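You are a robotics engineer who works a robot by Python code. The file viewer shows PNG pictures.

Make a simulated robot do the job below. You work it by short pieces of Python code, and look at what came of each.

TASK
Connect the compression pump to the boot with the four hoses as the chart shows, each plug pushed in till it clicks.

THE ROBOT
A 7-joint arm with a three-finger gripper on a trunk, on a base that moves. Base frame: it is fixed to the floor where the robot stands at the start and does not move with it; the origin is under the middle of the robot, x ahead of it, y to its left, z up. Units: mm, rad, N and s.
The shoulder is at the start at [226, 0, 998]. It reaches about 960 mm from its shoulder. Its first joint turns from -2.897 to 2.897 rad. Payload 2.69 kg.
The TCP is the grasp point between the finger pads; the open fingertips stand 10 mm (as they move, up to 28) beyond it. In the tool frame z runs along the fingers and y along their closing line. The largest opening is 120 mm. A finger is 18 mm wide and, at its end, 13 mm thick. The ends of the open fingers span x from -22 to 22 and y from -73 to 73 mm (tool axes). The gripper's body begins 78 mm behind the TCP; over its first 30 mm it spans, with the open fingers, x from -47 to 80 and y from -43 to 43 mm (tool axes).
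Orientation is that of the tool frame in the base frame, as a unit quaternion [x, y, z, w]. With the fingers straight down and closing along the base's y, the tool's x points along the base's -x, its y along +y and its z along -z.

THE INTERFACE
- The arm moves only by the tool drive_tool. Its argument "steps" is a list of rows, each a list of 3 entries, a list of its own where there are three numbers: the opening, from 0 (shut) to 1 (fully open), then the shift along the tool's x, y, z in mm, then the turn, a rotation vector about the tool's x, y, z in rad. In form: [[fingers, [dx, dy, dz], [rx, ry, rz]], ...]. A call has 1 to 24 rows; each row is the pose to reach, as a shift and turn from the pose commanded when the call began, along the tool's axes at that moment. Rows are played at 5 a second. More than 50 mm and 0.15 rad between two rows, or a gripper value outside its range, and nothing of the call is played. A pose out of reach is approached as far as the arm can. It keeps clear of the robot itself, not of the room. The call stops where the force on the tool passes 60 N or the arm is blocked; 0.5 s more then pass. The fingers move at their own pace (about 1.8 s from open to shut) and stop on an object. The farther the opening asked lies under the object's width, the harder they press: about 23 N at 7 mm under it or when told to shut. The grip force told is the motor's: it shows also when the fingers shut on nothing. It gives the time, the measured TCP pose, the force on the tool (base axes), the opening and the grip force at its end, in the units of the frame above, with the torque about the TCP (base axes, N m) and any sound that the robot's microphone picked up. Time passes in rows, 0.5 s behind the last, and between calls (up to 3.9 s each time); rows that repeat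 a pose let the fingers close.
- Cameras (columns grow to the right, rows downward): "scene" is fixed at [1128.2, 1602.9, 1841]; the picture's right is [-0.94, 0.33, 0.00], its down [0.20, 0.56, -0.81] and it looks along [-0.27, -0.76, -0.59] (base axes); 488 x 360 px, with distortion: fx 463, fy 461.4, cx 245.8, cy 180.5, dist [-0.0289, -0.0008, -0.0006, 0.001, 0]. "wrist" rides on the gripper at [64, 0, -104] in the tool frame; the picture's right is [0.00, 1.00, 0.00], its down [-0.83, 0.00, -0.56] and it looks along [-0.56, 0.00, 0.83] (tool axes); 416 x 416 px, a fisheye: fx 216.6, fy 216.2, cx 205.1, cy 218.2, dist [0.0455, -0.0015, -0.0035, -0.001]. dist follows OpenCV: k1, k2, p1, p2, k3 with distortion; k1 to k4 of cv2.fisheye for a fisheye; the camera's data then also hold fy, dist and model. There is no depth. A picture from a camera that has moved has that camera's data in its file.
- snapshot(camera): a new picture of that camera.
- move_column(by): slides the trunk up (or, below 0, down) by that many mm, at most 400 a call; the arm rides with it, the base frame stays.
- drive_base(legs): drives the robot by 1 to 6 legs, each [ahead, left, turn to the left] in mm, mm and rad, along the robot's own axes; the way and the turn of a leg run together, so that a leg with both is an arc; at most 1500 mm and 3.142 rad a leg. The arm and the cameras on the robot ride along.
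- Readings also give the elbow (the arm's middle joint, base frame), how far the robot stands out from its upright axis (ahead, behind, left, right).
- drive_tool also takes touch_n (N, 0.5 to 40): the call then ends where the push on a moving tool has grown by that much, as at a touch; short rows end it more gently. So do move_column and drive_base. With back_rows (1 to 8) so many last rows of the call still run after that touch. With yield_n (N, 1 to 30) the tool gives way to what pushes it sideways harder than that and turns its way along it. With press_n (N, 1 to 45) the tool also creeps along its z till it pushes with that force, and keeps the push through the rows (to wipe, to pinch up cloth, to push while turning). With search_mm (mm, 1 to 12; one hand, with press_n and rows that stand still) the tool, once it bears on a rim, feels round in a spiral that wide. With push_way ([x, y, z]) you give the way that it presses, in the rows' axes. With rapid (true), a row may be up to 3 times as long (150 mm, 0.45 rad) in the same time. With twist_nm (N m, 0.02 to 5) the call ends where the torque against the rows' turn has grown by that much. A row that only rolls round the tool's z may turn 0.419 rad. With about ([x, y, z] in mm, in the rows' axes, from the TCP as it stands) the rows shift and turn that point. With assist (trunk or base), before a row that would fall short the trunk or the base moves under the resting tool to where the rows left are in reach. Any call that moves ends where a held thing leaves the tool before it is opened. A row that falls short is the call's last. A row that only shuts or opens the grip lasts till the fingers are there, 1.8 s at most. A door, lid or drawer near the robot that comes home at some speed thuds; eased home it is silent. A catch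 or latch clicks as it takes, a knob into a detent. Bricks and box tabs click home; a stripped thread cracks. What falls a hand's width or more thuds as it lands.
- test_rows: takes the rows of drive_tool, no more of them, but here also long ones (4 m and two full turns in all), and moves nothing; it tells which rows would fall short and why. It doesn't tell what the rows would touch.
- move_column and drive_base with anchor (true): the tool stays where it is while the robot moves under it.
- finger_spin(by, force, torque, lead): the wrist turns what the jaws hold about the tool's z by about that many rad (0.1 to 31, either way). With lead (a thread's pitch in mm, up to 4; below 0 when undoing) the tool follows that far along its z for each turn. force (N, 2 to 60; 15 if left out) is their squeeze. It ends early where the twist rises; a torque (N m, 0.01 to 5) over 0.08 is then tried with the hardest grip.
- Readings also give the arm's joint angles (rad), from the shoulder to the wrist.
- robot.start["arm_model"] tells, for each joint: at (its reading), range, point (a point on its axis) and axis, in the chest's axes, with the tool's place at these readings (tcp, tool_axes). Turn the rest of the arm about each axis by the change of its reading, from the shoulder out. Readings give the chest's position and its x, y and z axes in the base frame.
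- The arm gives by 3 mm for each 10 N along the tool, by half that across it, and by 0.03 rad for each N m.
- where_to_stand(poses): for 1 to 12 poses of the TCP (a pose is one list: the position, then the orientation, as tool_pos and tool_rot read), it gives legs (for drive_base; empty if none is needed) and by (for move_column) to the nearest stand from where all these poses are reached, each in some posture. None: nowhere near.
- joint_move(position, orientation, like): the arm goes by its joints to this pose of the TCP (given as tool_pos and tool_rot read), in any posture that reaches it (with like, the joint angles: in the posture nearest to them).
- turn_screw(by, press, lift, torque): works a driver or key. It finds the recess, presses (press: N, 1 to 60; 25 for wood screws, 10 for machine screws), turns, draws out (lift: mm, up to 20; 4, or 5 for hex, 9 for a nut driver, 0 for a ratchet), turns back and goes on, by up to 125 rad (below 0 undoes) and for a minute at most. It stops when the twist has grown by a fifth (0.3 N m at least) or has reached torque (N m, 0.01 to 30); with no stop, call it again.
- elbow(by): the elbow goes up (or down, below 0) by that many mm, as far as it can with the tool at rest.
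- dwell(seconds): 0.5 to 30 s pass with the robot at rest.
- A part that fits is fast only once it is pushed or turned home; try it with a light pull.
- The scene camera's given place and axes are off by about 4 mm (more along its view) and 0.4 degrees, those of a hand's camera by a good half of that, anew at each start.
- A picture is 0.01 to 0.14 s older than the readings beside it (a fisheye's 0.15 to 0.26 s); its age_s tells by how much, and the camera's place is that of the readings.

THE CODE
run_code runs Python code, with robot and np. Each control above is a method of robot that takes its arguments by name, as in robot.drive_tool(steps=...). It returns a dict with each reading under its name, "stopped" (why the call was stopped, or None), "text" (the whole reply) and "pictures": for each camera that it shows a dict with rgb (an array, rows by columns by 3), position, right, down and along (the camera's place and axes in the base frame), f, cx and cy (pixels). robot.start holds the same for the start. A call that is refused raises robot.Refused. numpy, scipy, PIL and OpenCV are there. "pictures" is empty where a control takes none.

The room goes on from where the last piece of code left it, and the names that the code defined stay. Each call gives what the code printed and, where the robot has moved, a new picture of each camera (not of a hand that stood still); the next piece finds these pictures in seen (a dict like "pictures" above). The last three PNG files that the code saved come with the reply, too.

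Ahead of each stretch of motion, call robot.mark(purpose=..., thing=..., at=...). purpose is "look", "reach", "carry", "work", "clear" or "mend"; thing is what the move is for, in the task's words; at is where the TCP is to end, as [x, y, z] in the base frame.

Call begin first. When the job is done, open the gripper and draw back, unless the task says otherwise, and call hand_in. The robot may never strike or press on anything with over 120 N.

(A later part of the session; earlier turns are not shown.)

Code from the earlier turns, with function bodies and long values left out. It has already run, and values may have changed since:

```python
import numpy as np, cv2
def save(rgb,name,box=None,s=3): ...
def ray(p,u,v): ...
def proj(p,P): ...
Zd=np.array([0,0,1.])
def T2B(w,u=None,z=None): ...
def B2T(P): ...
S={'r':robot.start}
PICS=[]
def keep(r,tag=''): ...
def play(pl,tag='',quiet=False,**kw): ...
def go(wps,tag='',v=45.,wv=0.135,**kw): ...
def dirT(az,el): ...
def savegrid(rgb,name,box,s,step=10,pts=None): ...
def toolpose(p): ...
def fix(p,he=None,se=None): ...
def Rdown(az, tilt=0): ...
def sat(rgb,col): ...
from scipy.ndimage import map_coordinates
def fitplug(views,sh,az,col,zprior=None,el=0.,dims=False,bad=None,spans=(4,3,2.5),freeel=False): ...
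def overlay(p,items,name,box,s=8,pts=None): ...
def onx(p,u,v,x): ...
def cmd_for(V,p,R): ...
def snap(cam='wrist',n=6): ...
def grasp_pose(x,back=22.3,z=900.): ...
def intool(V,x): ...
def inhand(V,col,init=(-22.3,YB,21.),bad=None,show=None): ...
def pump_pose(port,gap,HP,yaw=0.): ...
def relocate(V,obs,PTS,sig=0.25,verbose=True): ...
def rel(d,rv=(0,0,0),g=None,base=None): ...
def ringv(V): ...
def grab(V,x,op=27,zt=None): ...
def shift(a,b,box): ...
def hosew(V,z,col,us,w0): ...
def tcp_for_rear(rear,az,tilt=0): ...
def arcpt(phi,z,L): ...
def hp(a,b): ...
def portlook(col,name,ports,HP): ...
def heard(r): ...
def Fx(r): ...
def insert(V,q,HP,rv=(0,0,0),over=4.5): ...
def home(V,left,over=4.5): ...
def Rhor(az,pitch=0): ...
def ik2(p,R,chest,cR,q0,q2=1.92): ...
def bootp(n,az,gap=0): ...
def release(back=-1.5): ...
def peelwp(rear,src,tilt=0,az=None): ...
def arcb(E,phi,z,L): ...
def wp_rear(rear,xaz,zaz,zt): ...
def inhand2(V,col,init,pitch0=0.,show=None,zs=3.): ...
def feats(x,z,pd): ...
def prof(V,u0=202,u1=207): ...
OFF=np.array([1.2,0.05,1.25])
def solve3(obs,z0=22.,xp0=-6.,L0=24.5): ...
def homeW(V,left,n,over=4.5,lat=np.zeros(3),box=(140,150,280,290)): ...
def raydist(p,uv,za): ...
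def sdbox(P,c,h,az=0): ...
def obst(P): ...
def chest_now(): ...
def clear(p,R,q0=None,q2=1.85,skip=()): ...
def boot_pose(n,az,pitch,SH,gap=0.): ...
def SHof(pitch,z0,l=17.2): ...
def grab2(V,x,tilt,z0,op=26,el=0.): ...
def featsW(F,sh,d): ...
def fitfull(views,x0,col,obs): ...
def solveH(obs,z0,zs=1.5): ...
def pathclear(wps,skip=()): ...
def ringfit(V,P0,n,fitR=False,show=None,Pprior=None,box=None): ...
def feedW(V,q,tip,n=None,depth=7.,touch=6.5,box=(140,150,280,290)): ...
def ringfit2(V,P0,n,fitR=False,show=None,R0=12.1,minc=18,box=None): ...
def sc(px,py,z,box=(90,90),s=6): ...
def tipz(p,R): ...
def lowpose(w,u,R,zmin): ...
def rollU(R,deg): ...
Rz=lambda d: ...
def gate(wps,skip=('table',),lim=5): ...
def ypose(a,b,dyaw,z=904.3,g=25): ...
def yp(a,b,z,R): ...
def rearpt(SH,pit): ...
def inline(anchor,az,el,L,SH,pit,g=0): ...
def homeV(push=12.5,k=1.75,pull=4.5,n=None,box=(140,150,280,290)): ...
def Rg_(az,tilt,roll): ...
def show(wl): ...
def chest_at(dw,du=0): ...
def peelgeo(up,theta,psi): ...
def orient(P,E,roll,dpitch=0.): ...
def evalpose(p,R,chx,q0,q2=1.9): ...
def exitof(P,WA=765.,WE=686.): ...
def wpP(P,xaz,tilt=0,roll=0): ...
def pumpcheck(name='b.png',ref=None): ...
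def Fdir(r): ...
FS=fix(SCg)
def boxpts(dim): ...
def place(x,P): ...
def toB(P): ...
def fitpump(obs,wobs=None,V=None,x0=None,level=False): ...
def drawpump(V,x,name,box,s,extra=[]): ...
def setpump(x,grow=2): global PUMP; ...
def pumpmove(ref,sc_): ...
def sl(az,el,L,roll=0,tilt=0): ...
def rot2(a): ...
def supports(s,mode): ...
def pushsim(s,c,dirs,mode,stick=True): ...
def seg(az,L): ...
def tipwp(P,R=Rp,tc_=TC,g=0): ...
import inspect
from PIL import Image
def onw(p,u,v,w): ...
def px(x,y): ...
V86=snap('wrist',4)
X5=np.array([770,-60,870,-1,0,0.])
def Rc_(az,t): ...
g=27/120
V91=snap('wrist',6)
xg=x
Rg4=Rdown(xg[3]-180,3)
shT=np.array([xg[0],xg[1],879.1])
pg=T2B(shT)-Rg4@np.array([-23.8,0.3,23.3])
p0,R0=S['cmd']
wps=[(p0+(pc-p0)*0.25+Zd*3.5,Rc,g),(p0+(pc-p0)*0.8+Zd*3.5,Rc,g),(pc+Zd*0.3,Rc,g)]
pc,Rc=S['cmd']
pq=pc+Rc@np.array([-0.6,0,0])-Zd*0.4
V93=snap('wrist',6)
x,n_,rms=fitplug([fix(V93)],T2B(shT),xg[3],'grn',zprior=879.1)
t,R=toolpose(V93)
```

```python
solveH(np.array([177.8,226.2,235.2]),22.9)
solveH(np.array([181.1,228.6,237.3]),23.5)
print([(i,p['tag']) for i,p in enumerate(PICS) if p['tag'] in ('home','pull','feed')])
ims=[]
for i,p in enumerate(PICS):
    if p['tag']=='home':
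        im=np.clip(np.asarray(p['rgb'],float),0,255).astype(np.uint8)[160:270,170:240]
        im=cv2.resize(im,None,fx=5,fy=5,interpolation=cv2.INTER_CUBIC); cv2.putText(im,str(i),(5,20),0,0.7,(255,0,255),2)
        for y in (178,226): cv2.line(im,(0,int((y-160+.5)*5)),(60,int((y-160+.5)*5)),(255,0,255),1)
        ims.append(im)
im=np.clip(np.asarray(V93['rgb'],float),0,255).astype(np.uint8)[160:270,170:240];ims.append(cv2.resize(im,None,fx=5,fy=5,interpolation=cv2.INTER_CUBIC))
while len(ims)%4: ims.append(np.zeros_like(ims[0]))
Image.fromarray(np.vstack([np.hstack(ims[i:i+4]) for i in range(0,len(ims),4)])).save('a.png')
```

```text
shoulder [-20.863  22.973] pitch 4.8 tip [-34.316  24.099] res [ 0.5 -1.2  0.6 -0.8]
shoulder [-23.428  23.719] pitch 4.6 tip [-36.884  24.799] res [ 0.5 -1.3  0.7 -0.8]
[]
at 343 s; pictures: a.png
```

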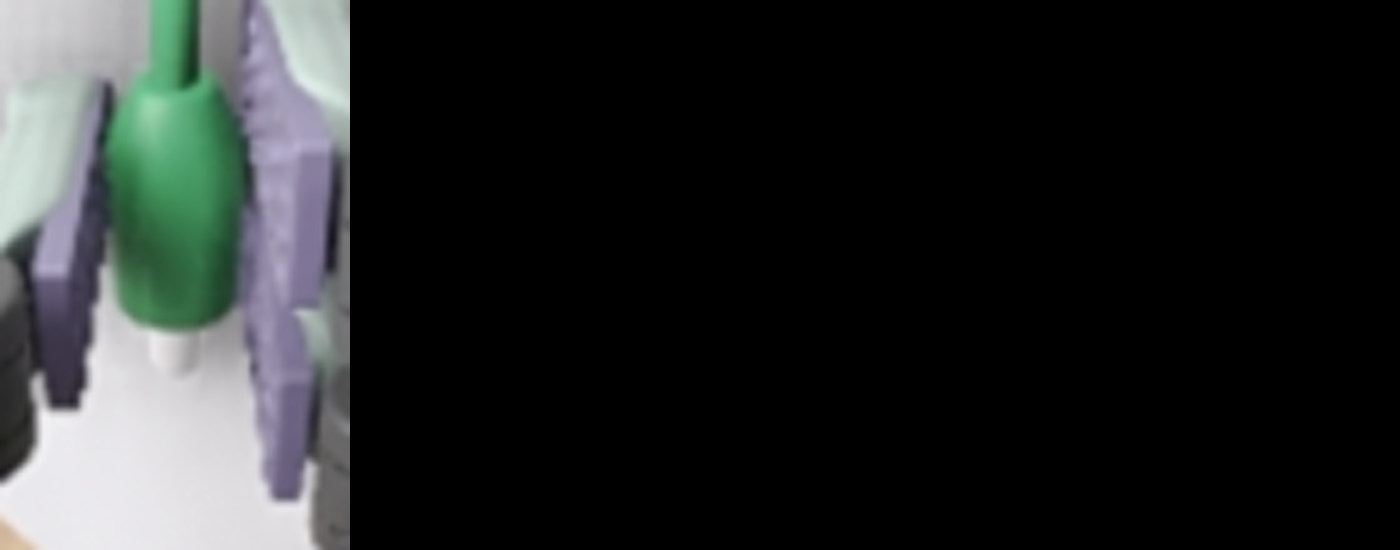

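```python
names=sorted([k for k in globals() if k[0]=='V' and k[1:].isdigit()],key=lambda k:int(k[1:]))
rows=[]
for k in names:
    V=globals()[k]
    try:
        t,R=toolpose(V); T=B2T(t); rows.append((k,T.round(0).tolist(),round(float(R[2,2]),2)))
    except Exception as e: pass
for x_ in rows: print(x_)
print(len(PICS),[p['tag'] for p in PICS])
```

```text
('V1', [539.0, -313.0, 1151.0], -1.0)
('V2', [743.0, -154.0, 1188.0], -1.0)
('V3', [759.0, 170.0, 1171.0], -0.97)
('V4', [600.0, 490.0, 1125.0], -0.76)
('V5', [951.0, -45.0, 1036.0], -1.0)
('V6', [855.0, -300.0, 945.0], -1.0)
('V7', [859.0, -302.0, 901.0], -1.0)
('V8', [857.0, -301.0, 899.0], -1.0)
('V9', [895.0, -27.0, 948.0], -1.0)
('V10', [877.0, -26.0, 948.0], -1.0)
('V11', [871.0, -27.0, 947.0], -1.0)
('V12', [872.0, -27.0, 948.0], -1.0)
('V13', [817.0, -297.0, 943.0], -1.0)
('V14', [822.0, -294.0, 903.0], -1.0)
('V15', [855.0, -289.0, 917.0], -1.0)
('V16', [951.0, -235.0, 933.0], -1.0)
('V17', [1018.0, -216.0, 946.0], -0.99)
('V18', [897.0, -139.0, 951.0], -1.0)
('V19', [723.0, -304.0, 944.0], -1.0)
('V20', [721.0, -301.0, 900.0], -1.0)
('V21', [571.0, -121.0, 969.0], -1.0)
('V22', [625.0, 227.0, 1082.0], -0.91)
('V23', [656.0, 374.0, 1071.0], -0.64)
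('V24', [842.0, -195.0, 1084.0], -0.97)
('V25', [894.0, -84.0, 947.0], -0.99)
('V26', [901.0, -83.0, 949.0], -0.96)
('V27', [889.0, -84.0, 946.0], -0.96)
('V28', [878.0, -86.0, 949.0], -0.96)
('V29', [872.0, -86.0, 950.0], -0.96)
('V30', [807.0, 301.0, 948.0], -1.0)
('V31', [811.0, 307.0, 911.0], -0.98)
('V32', [810.0, 302.0, 908.0], -0.98)
('V33', [817.0, 290.0, 953.0], -0.98)
('V34', [1074.0, 20.0, 1080.0], -0.22)
('V35', [1071.0, 14.0, 1042.0], -0.1)
('V36', [1070.0, 17.0, 1031.0], -0.08)
('V37', [1069.0, 16.0, 1025.0], -0.09)
('V38', [1071.0, 15.0, 1021.0], -0.1)
('V39', [1025.0, 50.0, 1034.0], -0.22)
('V40', [862.0, 426.0, 953.0], -0.85)
('V41', [847.0, 466.0, 899.0], -0.85)
('V42', [849.0, 468.0, 895.0], -0.85)
('V43', [951.0, 465.0, 895.0], -0.85)
('V44', [836.0, 395.0, 942.0], -0.99)
('V45', [857.0, 387.0, 903.0], -0.99)
('V46', [846.0, 353.0, 903.0], -0.99)
('V47', [848.0, 354.0, 901.0], -0.99)
('V48', [1027.0, 202.0, 1073.0], -0.79)
('V49', [1086.0, 201.0, 1093.0], -0.8)
('V50', [1013.0, -68.0, 1075.0], -0.24)
('V51', [1013.0, -69.0, 1074.0], -0.24)
('V52', [1017.0, -64.0, 1036.0], -0.1)
('V53', [1016.0, -65.0, 1019.0], -0.1)
('V54', [938.0, 450.0, 936.0], -0.98)
('V55', [944.0, 464.0, 891.0], -0.98)
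('V56', [940.0, 463.0, 891.0], -0.98)
('V57', [1055.0, 116.0, 1095.0], -0.32)
('V58', [1055.0, 116.0, 1054.0], -0.2)
('V59', [1054.0, 117.0, 1045.0], -0.2)
('V60', [1054.0, 117.0, 1038.0], -0.19)
('V61', [833.0, 119.0, 1085.0], -0.74)
('V62', [762.0, -319.0, 949.0], -1.0)
('V63', [763.0, -318.0, 901.0], -1.0)
('V64', [593.0, -101.0, 988.0], -1.0)
('V65', [543.0, -178.0, 892.0], -1.0)
('V66', [530.0, -3.0, 892.0], -1.0)
('V67', [537.0, 51.0, 894.0], -1.0)
('V68', [606.0, 24.0, 1080.0], -0.98)
('V69', [619.0, 124.0, 1136.0], -0.87)
('V70', [634.0, 244.0, 1187.0], -0.77)
('V71', [713.0, 379.0, 1129.0], -0.88)
('V72', [911.0, 382.0, 1133.0], -0.81)
('V73', [766.0, 367.0, 906.0], -1.0)
('V74', [767.0, 367.0, 905.0], -1.0)
('V75', [769.0, 355.0, 901.0], -1.0)
('V76', [768.0, 355.0, 901.0], -1.0)
('V77', [1044.0, 244.0, 1098.0], -0.29)
('V78', [1044.0, 245.0, 1056.0], -0.18)
('V79', [1042.0, 244.0, 1051.0], -0.18)
('V80', [1043.0, 244.0, 1043.0], -0.18)
('V81', [1043.0, 242.0, 1035.0], -0.18)
('V82', [604.0, -81.0, 947.0], -0.95)
('V83', [671.0, -122.0, 948.0], -0.95)
('V84', [822.0, -17.0, 1057.0], -1.0)
('V85', [935.0, 22.0, 934.0], -0.98)
('V86', [881.0, 48.0, 934.0], -0.99)
('V87', [873.0, 384.0, 952.0], -1.0)
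('V88', [874.0, 393.0, 900.0], -1.0)
('V89', [874.0, 393.0, 900.0], -1.0)
('V90', [819.0, 324.0, 906.0], -1.0)
('V91', [820.0, 324.0, 904.0], -1.0)
('V92', [780.0, 350.0, 902.0], -1.0)
('V93', [779.0, 349.0, 902.0], -1.0)
0 []
at 343 s; pictures: none, as the robot has not moved
```

```python
ims=[]
for k in ['V9','V10','V11','V12','V18','V28','V29','V93']:
    p=globals()[k]
    im=np.clip(np.asarray(p['rgb'],float),0,255).astype(np.uint8)[160:280,170:240]
    im=cv2.resize(im,None,fx=5,fy=5,interpolation=cv2.INTER_CUBIC); cv2.putText(im,k,(5,20),0,0.7,(255,0,255),2)
    for y in (177.8,226.2): cv2.line(im,(100,int((y-160+.5)*5)),(130,int((y-160+.5)*5)),(255,0,255),1)
    ims.append(im)
Image.fromarray(np.vstack([np.hstack(ims[i:i+4]) for i in range(0,len(ims),4)])).save('a.png')
```

```text
at 343 s; pictures: a.png
```

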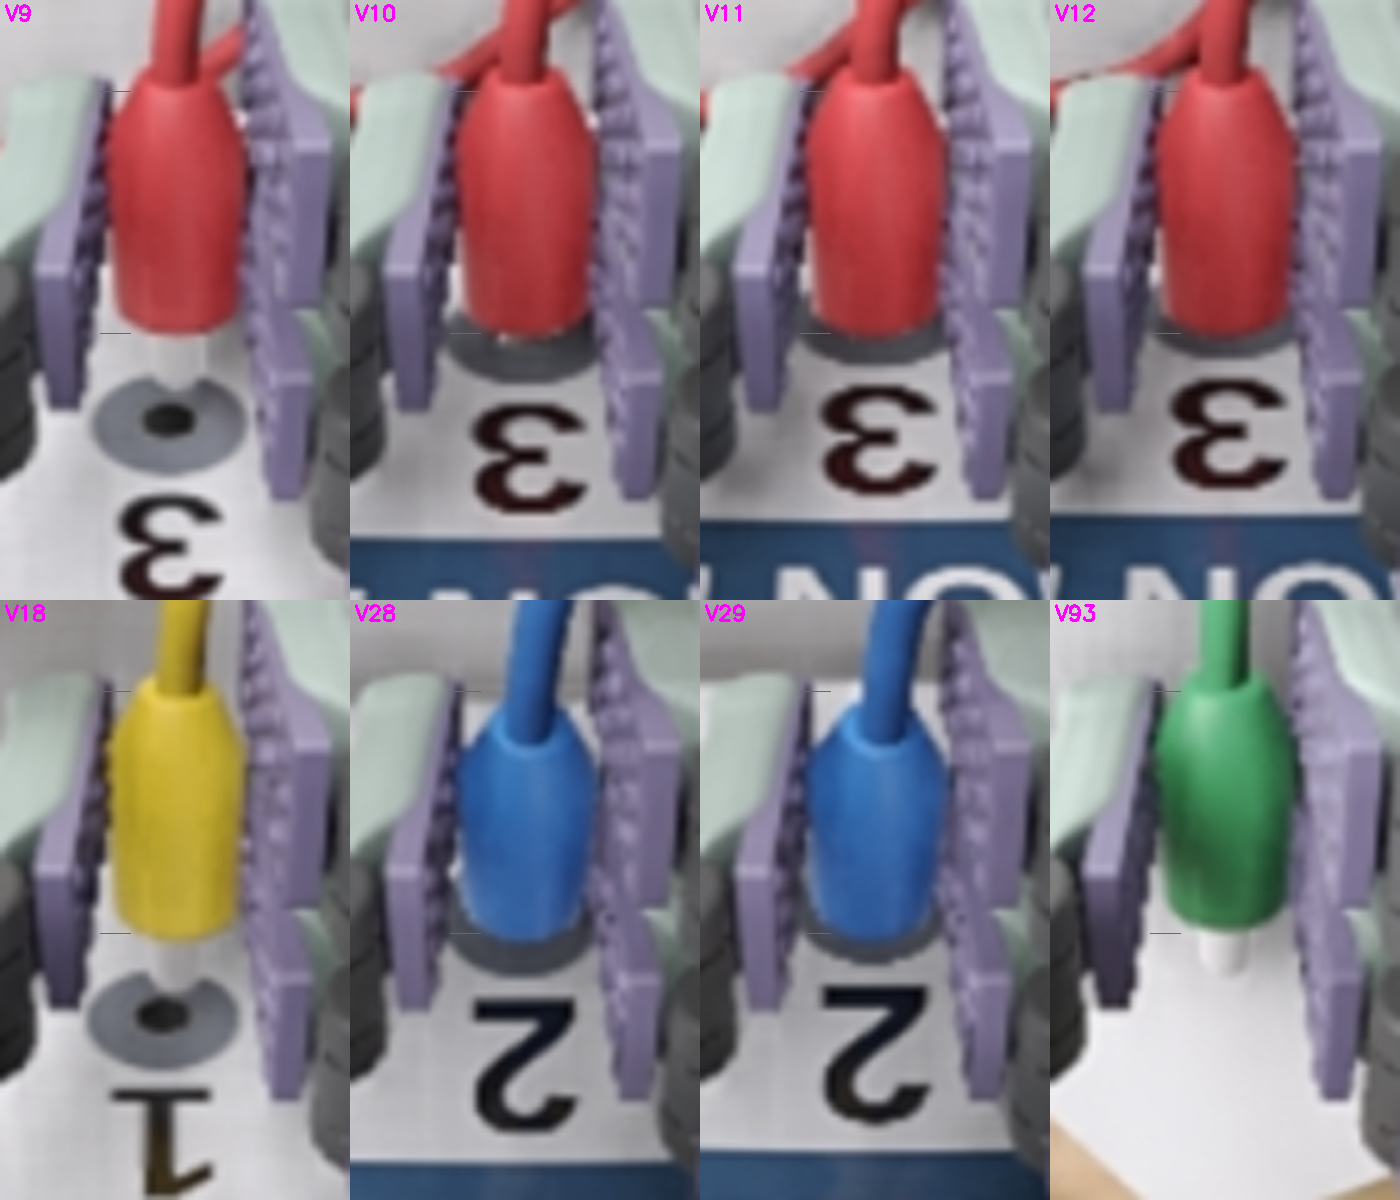

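```python
pc,Rc=S['cmd']
pq=pc+Rc@np.array([3.2,0,0])+Zd*0.9
robot.mark(purpose='mend',thing='green plug',at=pq.round().tolist())
g=24/120
r=play([(pc+Zd*0.9,Rc,g),(pq,Rc,g),(pq,Rc,g)],'ease')
V94=snap('wrist',6); savegrid(V94['rgb'],'w.png',(175,165,235,250),13,step=5)
x,n_,rms=fitplug([fix(V94)],T2B(shT),xg[3],'grn',zprior=879.1); t,R=toolpose(V94); print(x,n_,rms,'in tool',R.T@(T2B(x[:3])-t),B2T(t), R.T@T2B(dirT(x[3],0)))
```

```text
stop: None | T [781.51  348.476 901.7  ] | F(T) [-1.157  1.055  2.7  ] | tq [-0.04, 0.03, -0.01] | gap 23.7 0.0 | q [-1.492, 1.744, 1.473, 1.674, 1.403, 1.698, 0.367] | elbow [ 433.247  380.408 1104.1  ]
   >> joints allow a turn about the tool's z of: [2.618, -3.316]
[762.491 359.792 879.072 150.283  -0.006   8.879  24.995   9.498] [149] 0.2758320390191551 in tool [-21.499   0.697  22.711] [782.083 348.507 900.69 ] [-0.998  0.039  0.05 ]
at 344 s; pictures: scene, wrist, w.png
```

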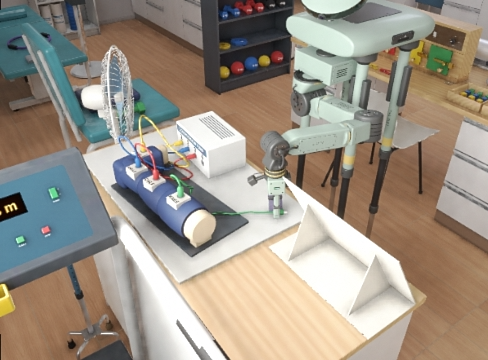

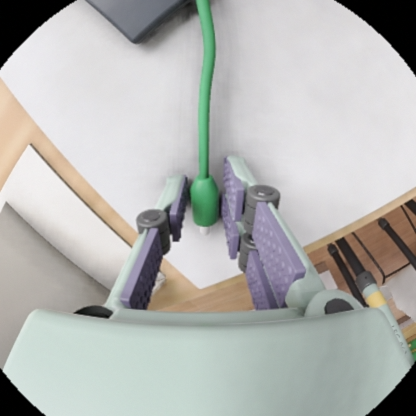

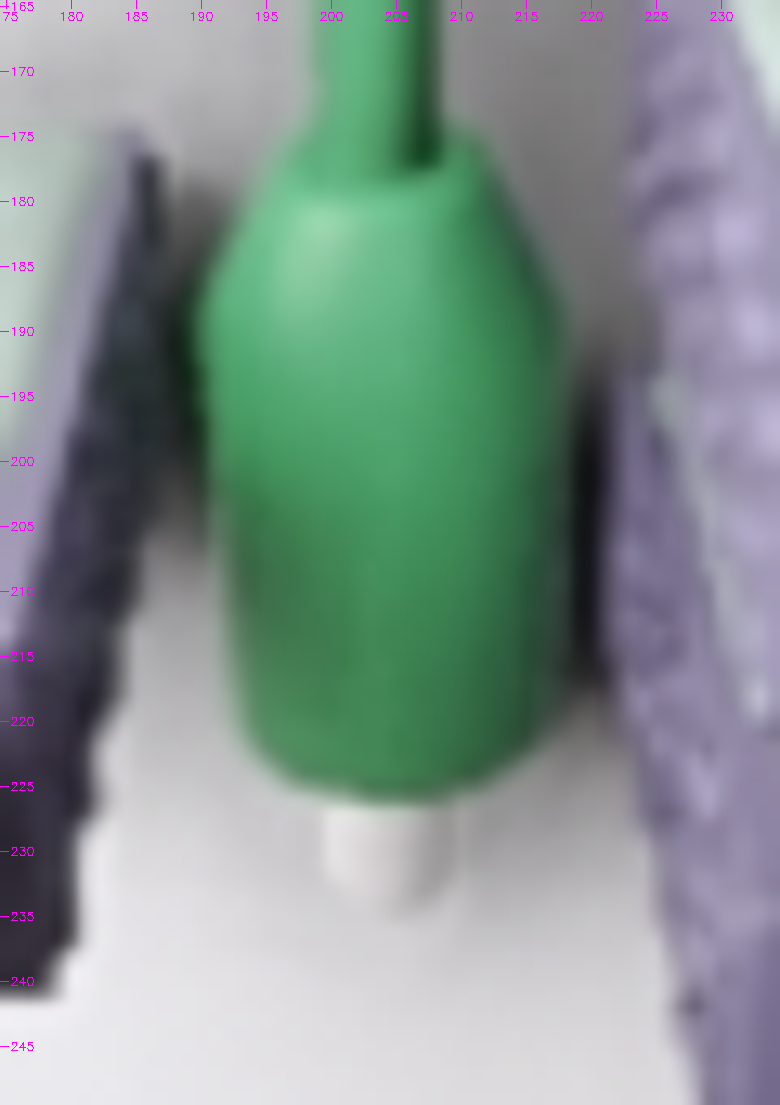

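```python
pc,Rc=S['cmd']
pq=pc+Zd*2.2
r=play([(pq,Rc,g),(pq,Rc,g)],'ease')
V94=snap('wrist',6); savegrid(V94['rgb'],'w.png',(175,165,235,250),13,step=5)
x,n_,rms=fitplug([fix(V94)],T2B(shT),xg[3],'grn',zprior=879.1); t,R=toolpose(V94); print(x,n_,rms,'in tool',R.T@(T2B(x[:3])-t),B2T(t), R.T@T2B(dirT(x[3],0)))
```

```text
stop: None | T [783.638 349.017 901.1  ] | F(T) [-0.991  0.904 -0.3  ] | tq [-0.03, 0.01, 0.0] | gap 23.7 0.1 | q [-1.491, 1.745, 1.471, 1.672, 1.403, 1.7, 0.365] | elbow [ 434.654  378.035 1100.   ]
   >> joints allow a turn about the tool's z of: [2.618, -3.316]
[760.359 362.423 879.084 150.442  -0.003   8.975  24.998   9.499] [144] 0.18904329109728701 in tool [-25.216   0.538  24.82 ] [783.071 348.96  902.644] [-0.998  0.041  0.049]
at 344 s; pictures: scene, wrist, w.png
```

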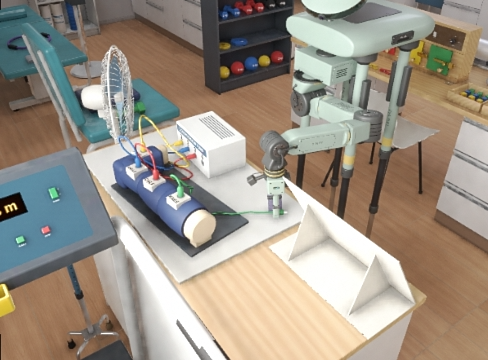

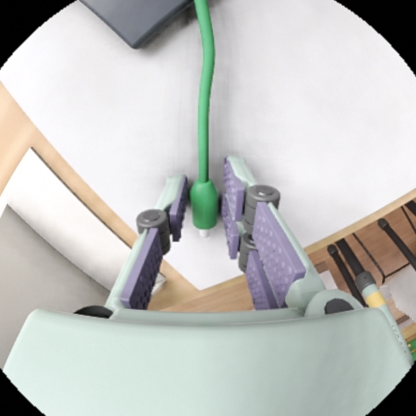

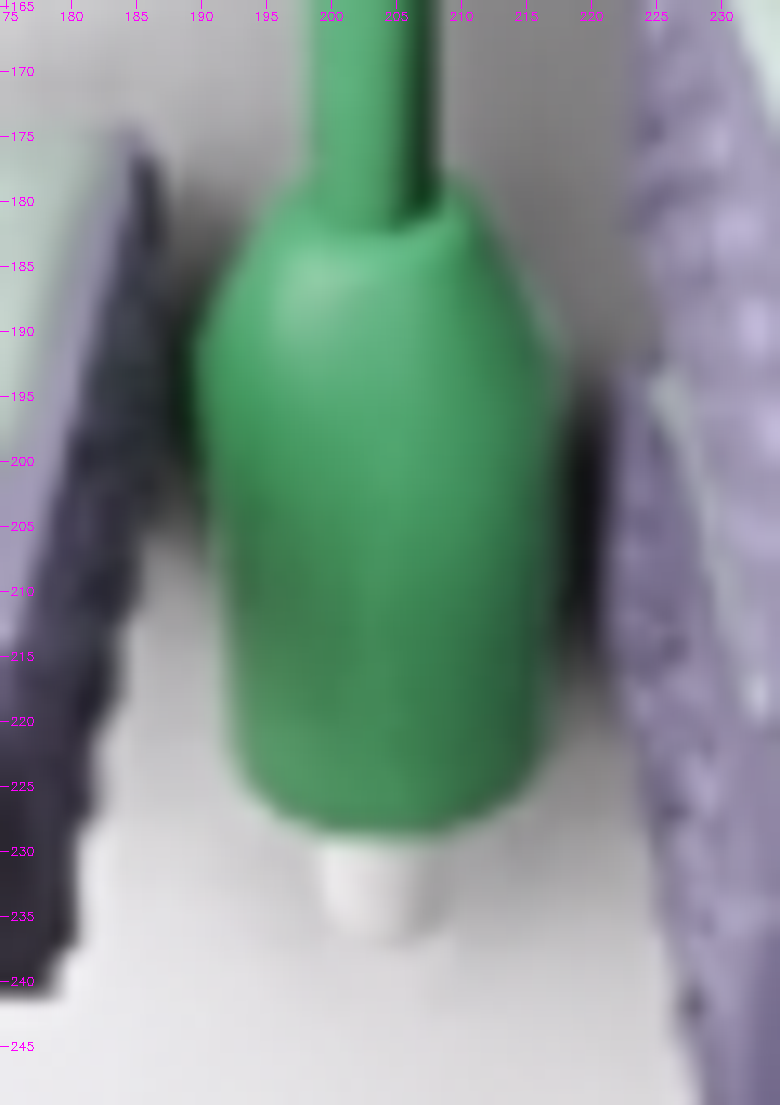

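```python
pc,Rc=S['cmd']
r=play([(pc,Rc,0)]*3,'grip')
V95=snap('wrist',8); savegrid(V95['rgb'],'w.png',(175,165,235,250),13,step=5)
x,n_,rms=fitplug([fix(V95)],T2B(shT),xg[3],'grn',zprior=879.1); t,R=toolpose(V95); print(x,n_,rms,'in tool',R.T@(T2B(x[:3])-t),B2T(t), R.T@T2B(dirT(x[3],0)))
sc6=snap('scene',10); savegrid(sc6['rgb'],'a.png',(170,105,255,185),13,step=5)
```

```text
stop: None | T [783.665 349.114 901.2  ] | F(T) [-0.441  0.644 -0.8  ] | tq [0.01, -0.01, -0.02] | gap 17.9 22.6 | q [-1.491, 1.745, 1.471, 1.672, 1.403, 1.7, 0.365] | elbow [ 434.654  378.035 1100.   ]
   >> mean force: [0.02, 0.06, -0.16]
   >> joints allow a turn about the tool's z of: [2.618, -3.316]
[761.306 362.044 879.087 147.177  -0.001   8.962  24.999   9.499] [146] 0.20009326989385695 in tool [-24.227   0.376  24.758] [783.088 348.966 902.637] [-0.999 -0.016  0.049]
at 345 s; pictures: scene, wrist, w.png, a.png
```

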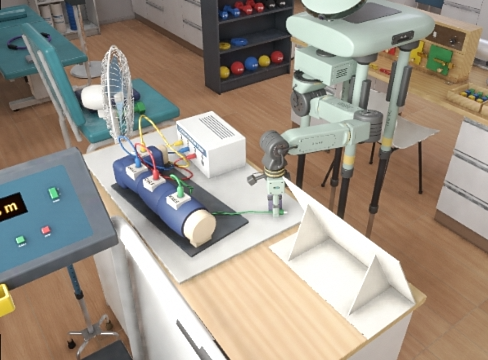

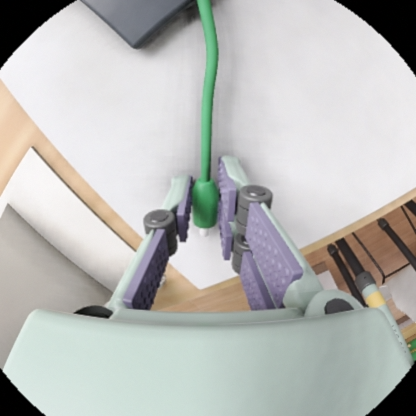

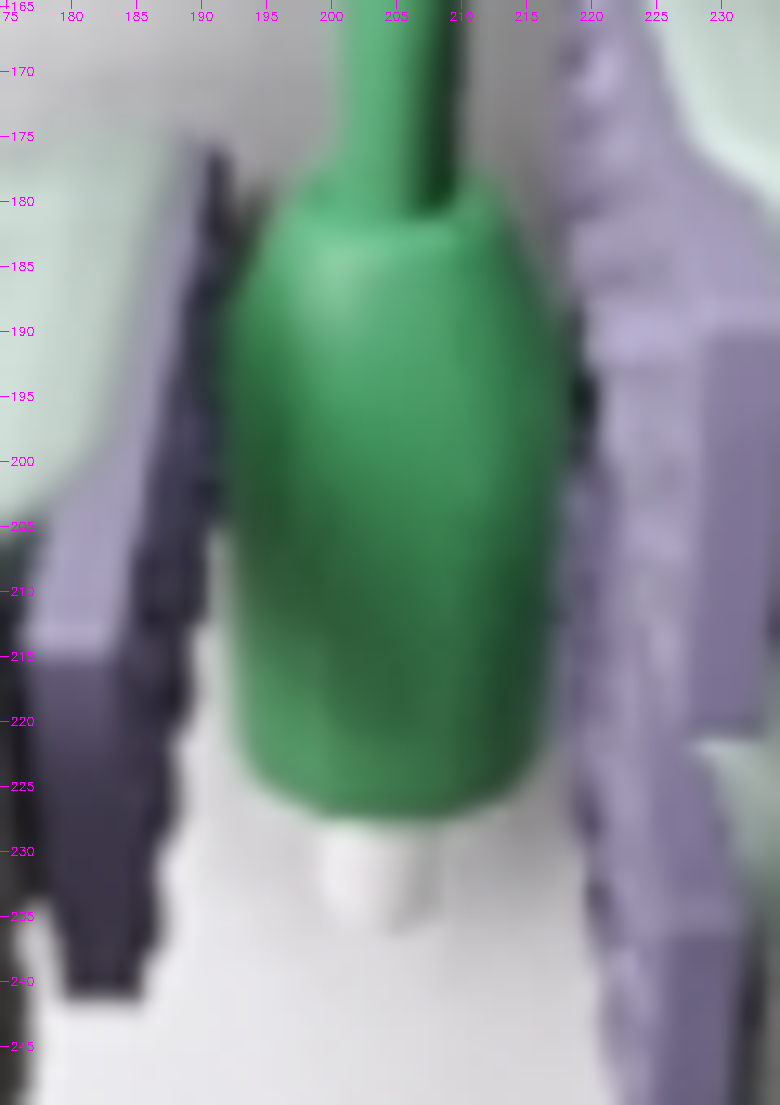

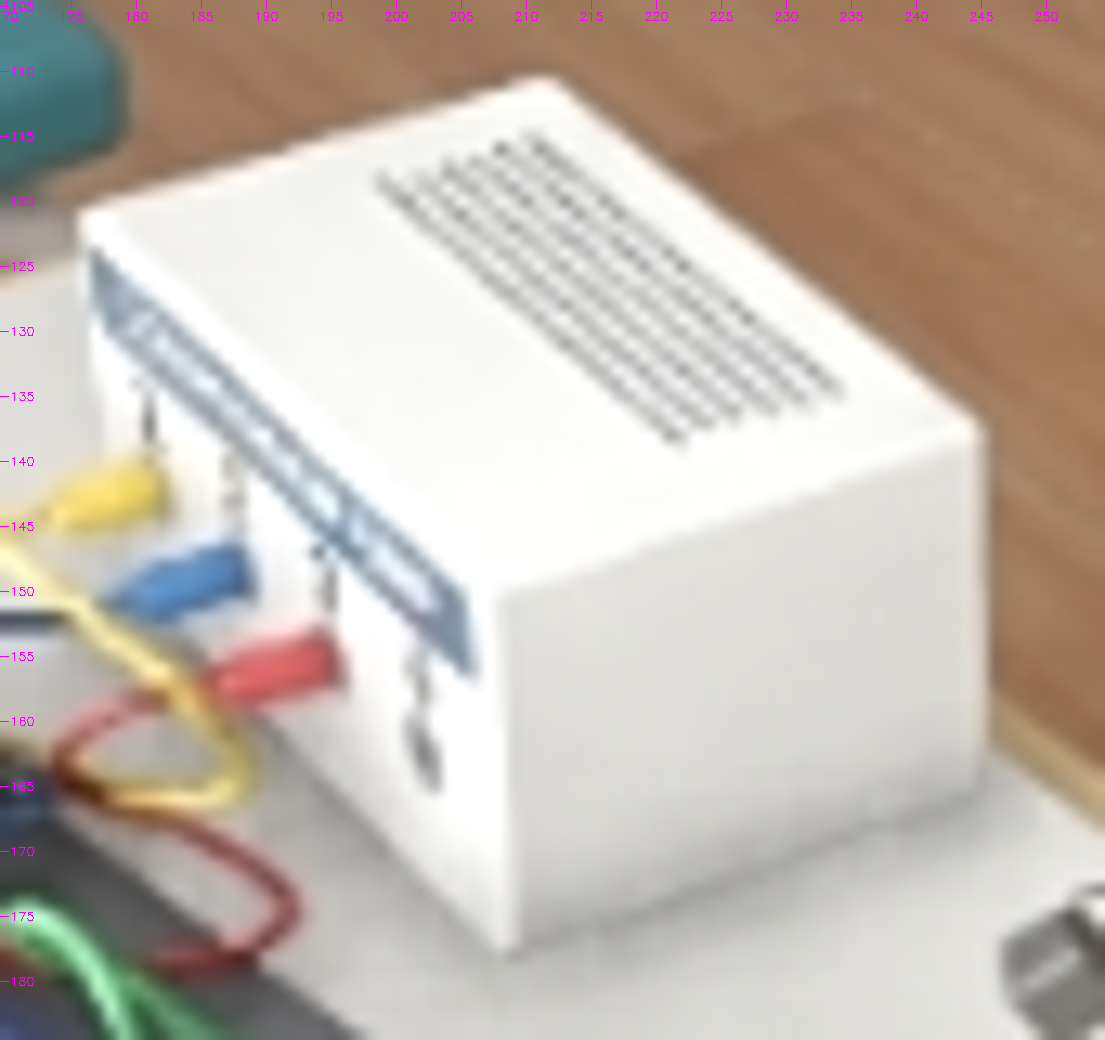

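```python
obs={'tFL':(175.4,120.8),'tBL':(211.4,109.9),'tBR':(245.5,137.2),'bBR':(244.8,165.5),'bFR':(208.7,178.2),'tFR':(207.9,150.0)}
X5=fitpump(obs,x0=X5,level=True); setpump(X5)
print('port4 px',proj(FS,toB(place(X5,[(79.4,85,50),(79.4,28,50),(79.4,85,48)]))))
# ports 1-3 seen by the hand camera in V86
F=fix(V86)
for q in [(305,243),(351,251),(382,255)]:
    o,d=ray(F,*q);o=B2T(o);d=B2T(d)
    print([ (o+d*(z-o[2])/d[2]).round(1).tolist() for z in (918,921)])
xs_,tip=solveH(np.array([181.5,227.7,236.4]),23.8)
```

```text
pump [766.7, -68.5, 870.0, -2.0, -0.0, -0.0] res 2.3
   bFL [ 841.8 -194.9  870.1]
   bFR [850.4  52.3 870. ]
   bBR [691.6  57.8 870. ]
   bBL [ 683.1 -189.4  870. ]
   centre [766.7 -68.5 929.8]
port4 px [[202.766 161.53 ]
 [195.292 154.401]
 [202.796 161.991]]
[[848.9, -45.0, 918.0], [852.0, -41.9, 921.0]]
[[845.7, -104.7, 918.0], [848.9, -100.0, 921.0]]
[[844.7, -160.1, 918.0], [847.9, -153.8, 921.0]]
shoulder [-23.777  25.168] pitch 5.8 tip [-37.207  26.537] res [ 0.2 -0.5  0.3 -0.3]
at 345 s; pictures: none, as the robot has not moved
```

```python
P4=np.array([851,15.5,919.5]); az4=-1.5
SH4=np.array([-23.9,0.3,25.0]); R4=Rdown(az4+0.5,4.5)
pp=T2B(P4+dirT(az4,0)*31)-R4@SH4
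pc,Rc=S['cmd']
wps=[(pc+Zd*25+T2B(np.array([-2,-8,0.])),Rc,0),(T2B(np.array([790,250,945.])),Rdown(-14,4),0),(T2B(np.array([835,150,950.])),Rdown(4,4.5),0),(T2B(np.array([897,80,947.])),Rdown(6,4.5),0),(pp,R4,0)]
for w in wps: print(B2T(w[0]).round(),clear(w[0],w[1]))
robot.mark(purpose='carry',thing='green plug',at=pp.round().tolist())
if gate(wps,lim=15):
    r=go(wps,'carry4',v=26)
    V96=snap('wrist',8); save(V96['rgb'],'w.png',None,2); savegrid(V96['rgb'],'a.png',(170,165,240,275),10,step=5)
    sc7=snap('scene',8); save(sc7['rgb'],'b.png',(130,70,320,260),6)
```

```text
[781. 342. 926.] [('chart', 51), ('table', 80), ('chart/arm', 85)]
[790. 250. 945.] [('table', 98), ('leg', 134), ('pump', 144)]
[835. 150. 950.] [('pump', 53), ('table', 103), ('leg', 111)]
[897.  80. 947.] [('pump', 24), ('leg', 71), ('CALF', 74)]
[908.  15. 943.] [('pump', 31), ('foot', 44), ('FOOT', 62)]
path clearance [('pump', 9), ('foot', 44), ('chart', 46), ('FOOT', 62)]
test: every row is in reach
at 345 s; pictures: scene, wrist
```

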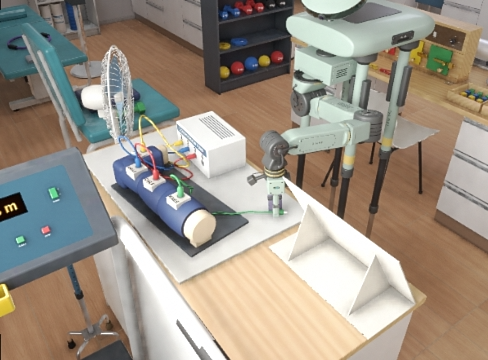

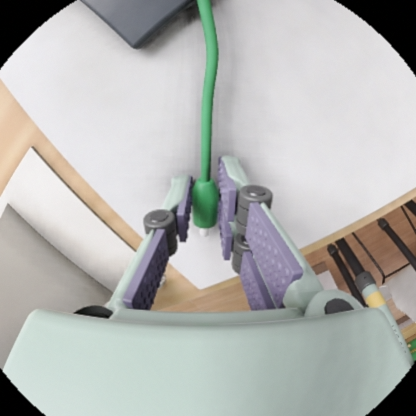

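```python
wps=[(pc+Zd*25+T2B(np.array([-2,-8,0.])),Rc,0),(T2B(np.array([798,255,945.])),Rdown(-14,4),0),(T2B(np.array([850,165,950.])),Rdown(4,4.5),0),(T2B(np.array([907,95,947.])),Rdown(6,4.5),0),(pp,R4,0)]
if gate(wps,lim=15):
    r=go(wps,'carry4',v=26)
    V96=snap('wrist',8); save(V96['rgb'],'w.png',None,2); savegrid(V96['rgb'],'a.png',(170,165,240,275),10,step=5)
    sc7=snap('scene',8); save(sc7['rgb'],'b.png',(130,70,320,260),6)
```

```text
path clearance [('pump', 28), ('foot', 44), ('chart', 46), ('FOOT', 62)]
test: every row is in reach
stop: None | T [908.05   11.906 945.3  ] | F(T) [0.094 0.701 0.2  ] | tq [-0.02, 0.05, 0.03] | gap 17.9 23.1 | q [-0.754, 1.902, 1.548, 1.508, 1.19, 1.67, -0.749] | elbow [ 643.333  236.987 1153.4  ]
   >> joints allow a turn about the tool's z of: [3.665, -2.269]
at 349 s; pictures: scene, wrist, w.png, a.png, b.png
```

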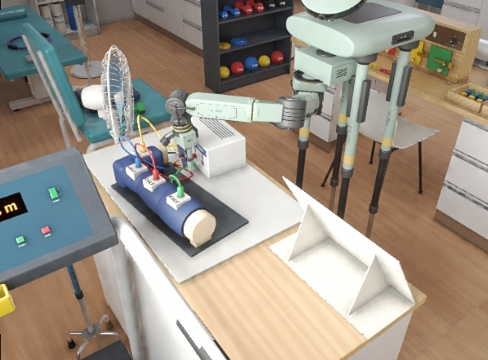

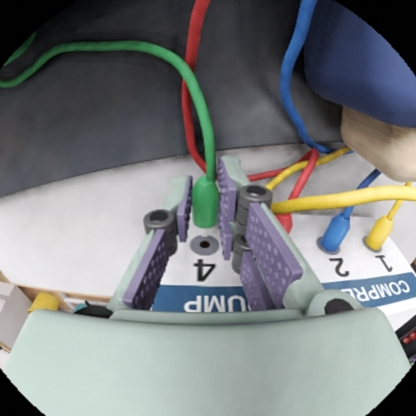

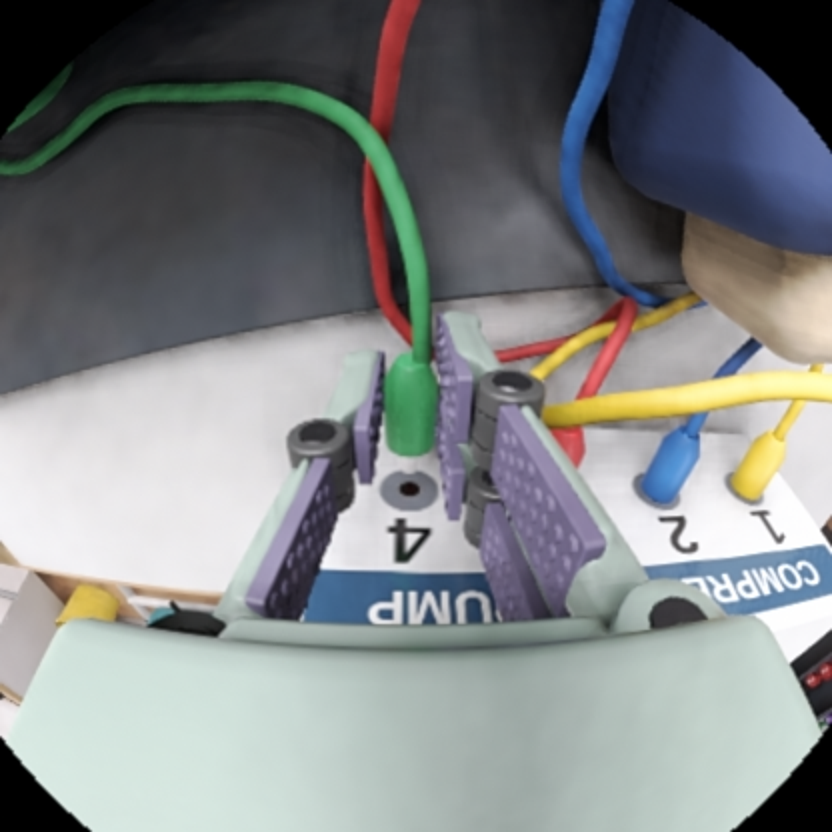

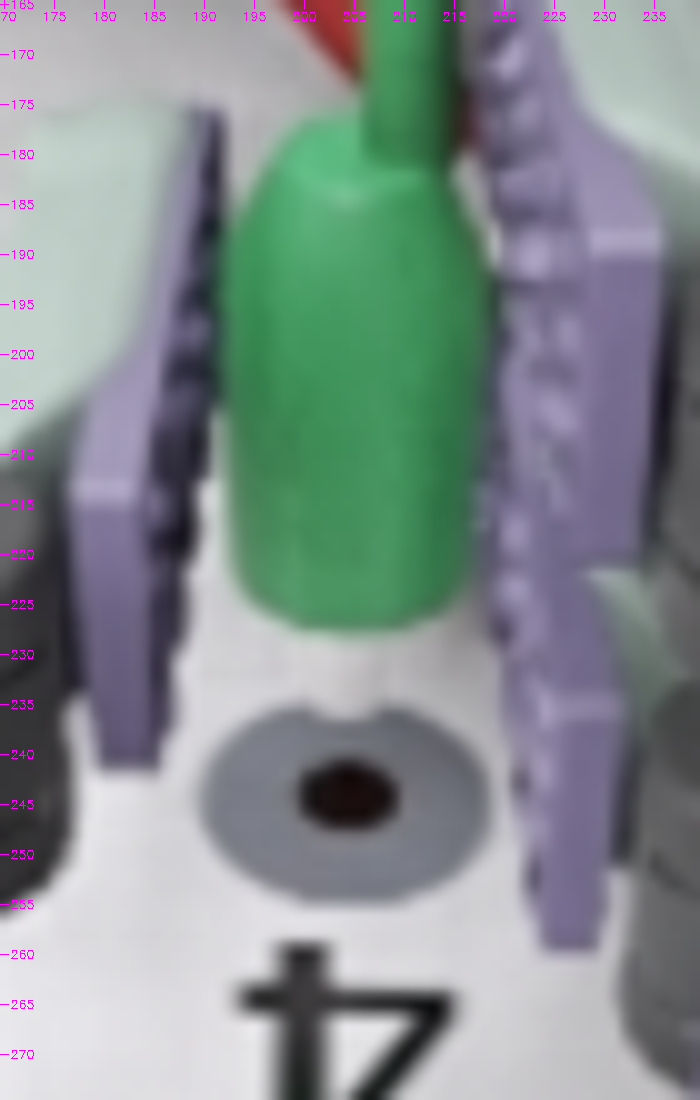

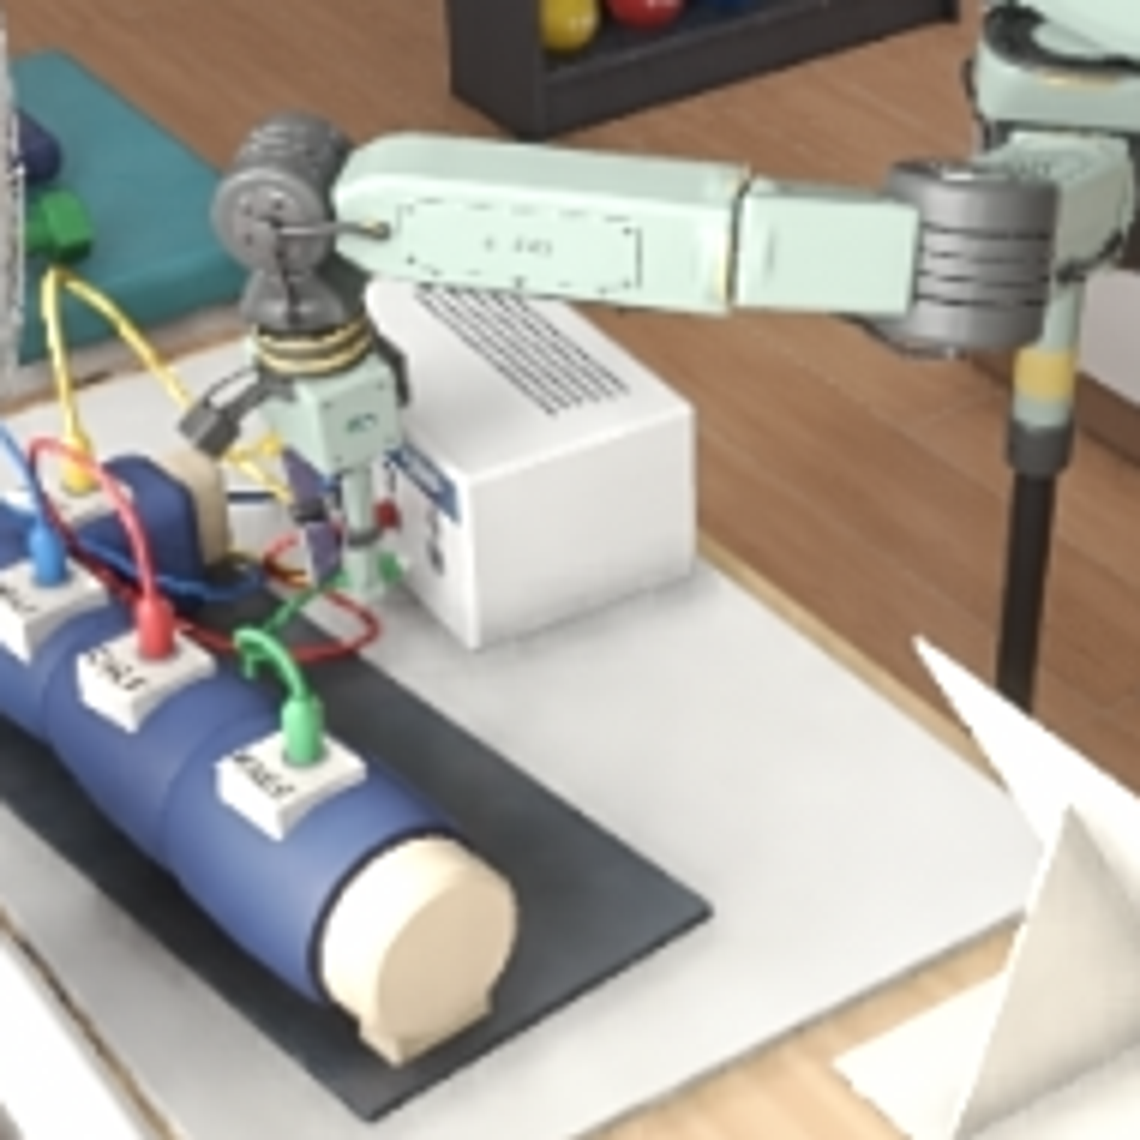

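```python
V96['cmd']=S['cmd']
n4=T2B(dirT(az4,0))
F=fix(V96); o,d=ray(F,204.2,244.2); P0=o+d*((T2B(P4)-o)@n4)/(d@n4)
Pw,q=ringfit2(V96,P0,n4,R0=12.0,show='a.png')
t,R=toolpose(V96); print('tool',B2T(t),'cmd',B2T(S['cmd'][0]),'tool x(T)',B2T(R[:,0]),'y',B2T(R[:,1]))
xs_,tip=solveH(np.array([181.3,227.7,236.5]),23.8)
# band's lower edge -> heading of the face
g_=V96['rgb'][...,0].astype(float)
E=[]
for u in list(range(160,240,6))+list(range(330,396,6)):
    col=map_coordinates(g_,[np.arange(272,296,.1),np.full(240,u)],order=1)
    if col[:20].mean()>150 and col.min()<110:
        th=(col[:20].mean()+col.min())/2;i=np.nonzero(col<th)[0][0];E.append((u,272+i*.1))
E=np.array(E);rays=np.array([B2T(ray(F,*e)[1]) for e in E]);oo=B2T(F['position'])
for zb in (958,962,966):
    X=oo+rays*((zb-oo[2])/rays[:,2])[:,None];k=np.polyfit(X[:,1],X[:,0],1);print(zb,'normal az',-np.degrees(np.arctan(k[0])),'w at u=15',np.polyval(k,15),'res',np.abs(np.polyval(k,X[:,1])-X[:,0]).max(),len(E))
```

```text
ring [852.821  12.768 919.041] R 12.0 82 rms 0.28 in tool [-52.612  -0.228  30.855] px [204.071 244.31 ]
tool [907.647  11.724 945.746] cmd [907.778  14.538 942.548] tool x(T) [ 0.997 -0.014 -0.077] y [-0.014 -1.    -0.002]
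shoulder [-23.717  25.032] pitch 5.5 tip [-37.155  26.325] res [ 0.2 -0.5  0.3 -0.3]
958 normal az 0.4609955203313114 w at u=15 850.7822657250599 res 6.805027534114629 13
962 normal az 0.46099552033165625 w at u=15 856.7143812561864 res 6.490263818617336 13
966 normal az 0.4609955203312715 w at u=15 862.6464967873123 res 6.175500103118566 13
at 349 s; pictures: a.png
```

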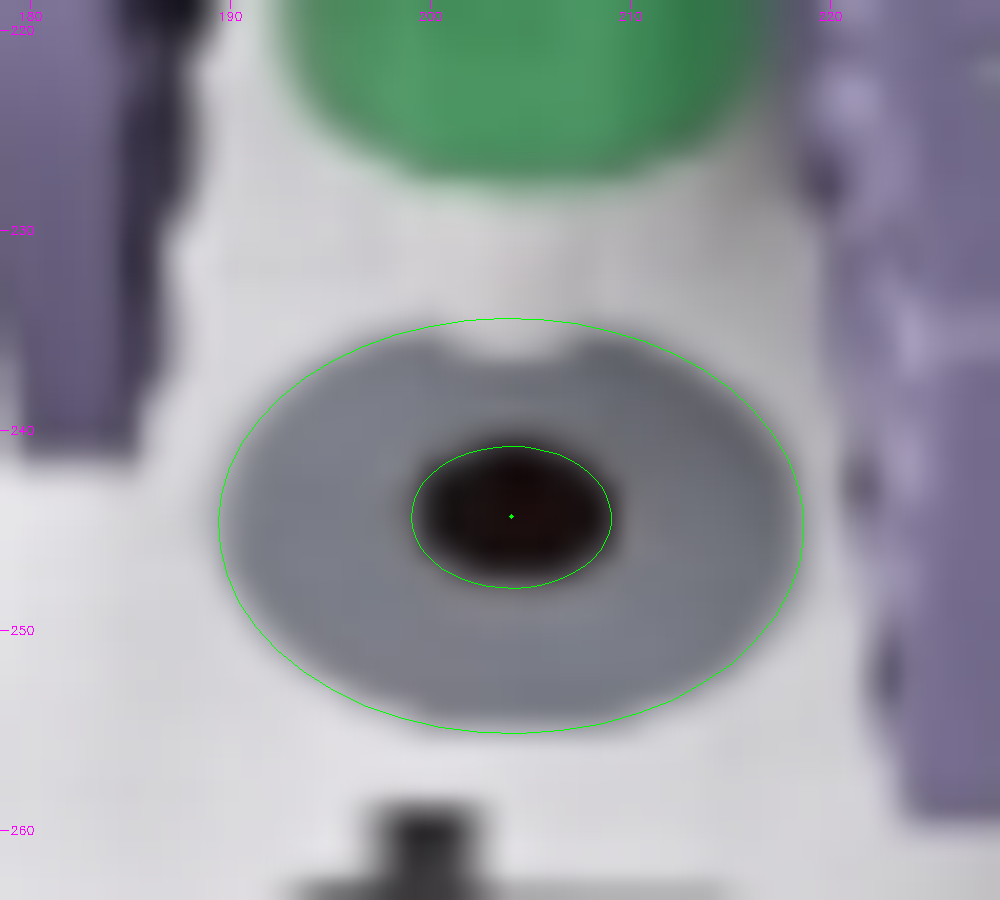

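```python
az4=-1.2; n4=T2B(dirT(az4,0))
robot.mark(purpose='work',thing='green plug into pump port 4',at=(Pw-R@SH4).round().tolist())
q_=np.array([-51.9,-0.1,30.0]); tipT=np.array([-37.2,0.15,26.3])
d=R@(q_-tipT); gap=-d@n4; lat=d+n4*gap; print(gap,B2T(lat))
pc,Rc=S['cmd']
pl=[(pc-n4*x+lat*f,Rc,0) for x,f in ((3,.5),(7,1),(10,1),(gap-2.8,1))]
r=play(pl,'near',touch_n=4)
V97=snap('wrist',8); savegrid(V97['rgb'],'w.png',(180,200,230,260),18,step=5); V97['cmd']=S['cmd']
Pw2,q2=ringfit2(V97,Pw,n4,R0=12.0,show='a.png'); print(B2T(toolpose(V97)[0]))
```

```text
14.9430257799879 [ 0.003  0.149 -2.555]
stop: None | T [896.076  15.502 942.4  ] | F(T) [-0.289  0.082 -0.6  ] | tq [-0.01, 0.02, 0.01] | gap 17.9 22.9 | q [-0.787, 1.883, 1.524, 1.567, 1.204, 1.67, -0.78] | elbow [ 639.019  248.185 1148.8  ]
   >> joints allow a turn about the tool's z of: [3.84, -2.269]
ring [852.423  14.929 922.866] R 12.0 56 rms 0.27 in tool [-40.797  -2.033  25.231] px [201.573 237.447]
[894.985  12.386 944.939]
at 350 s; pictures: scene, wrist, w.png, a.png
```

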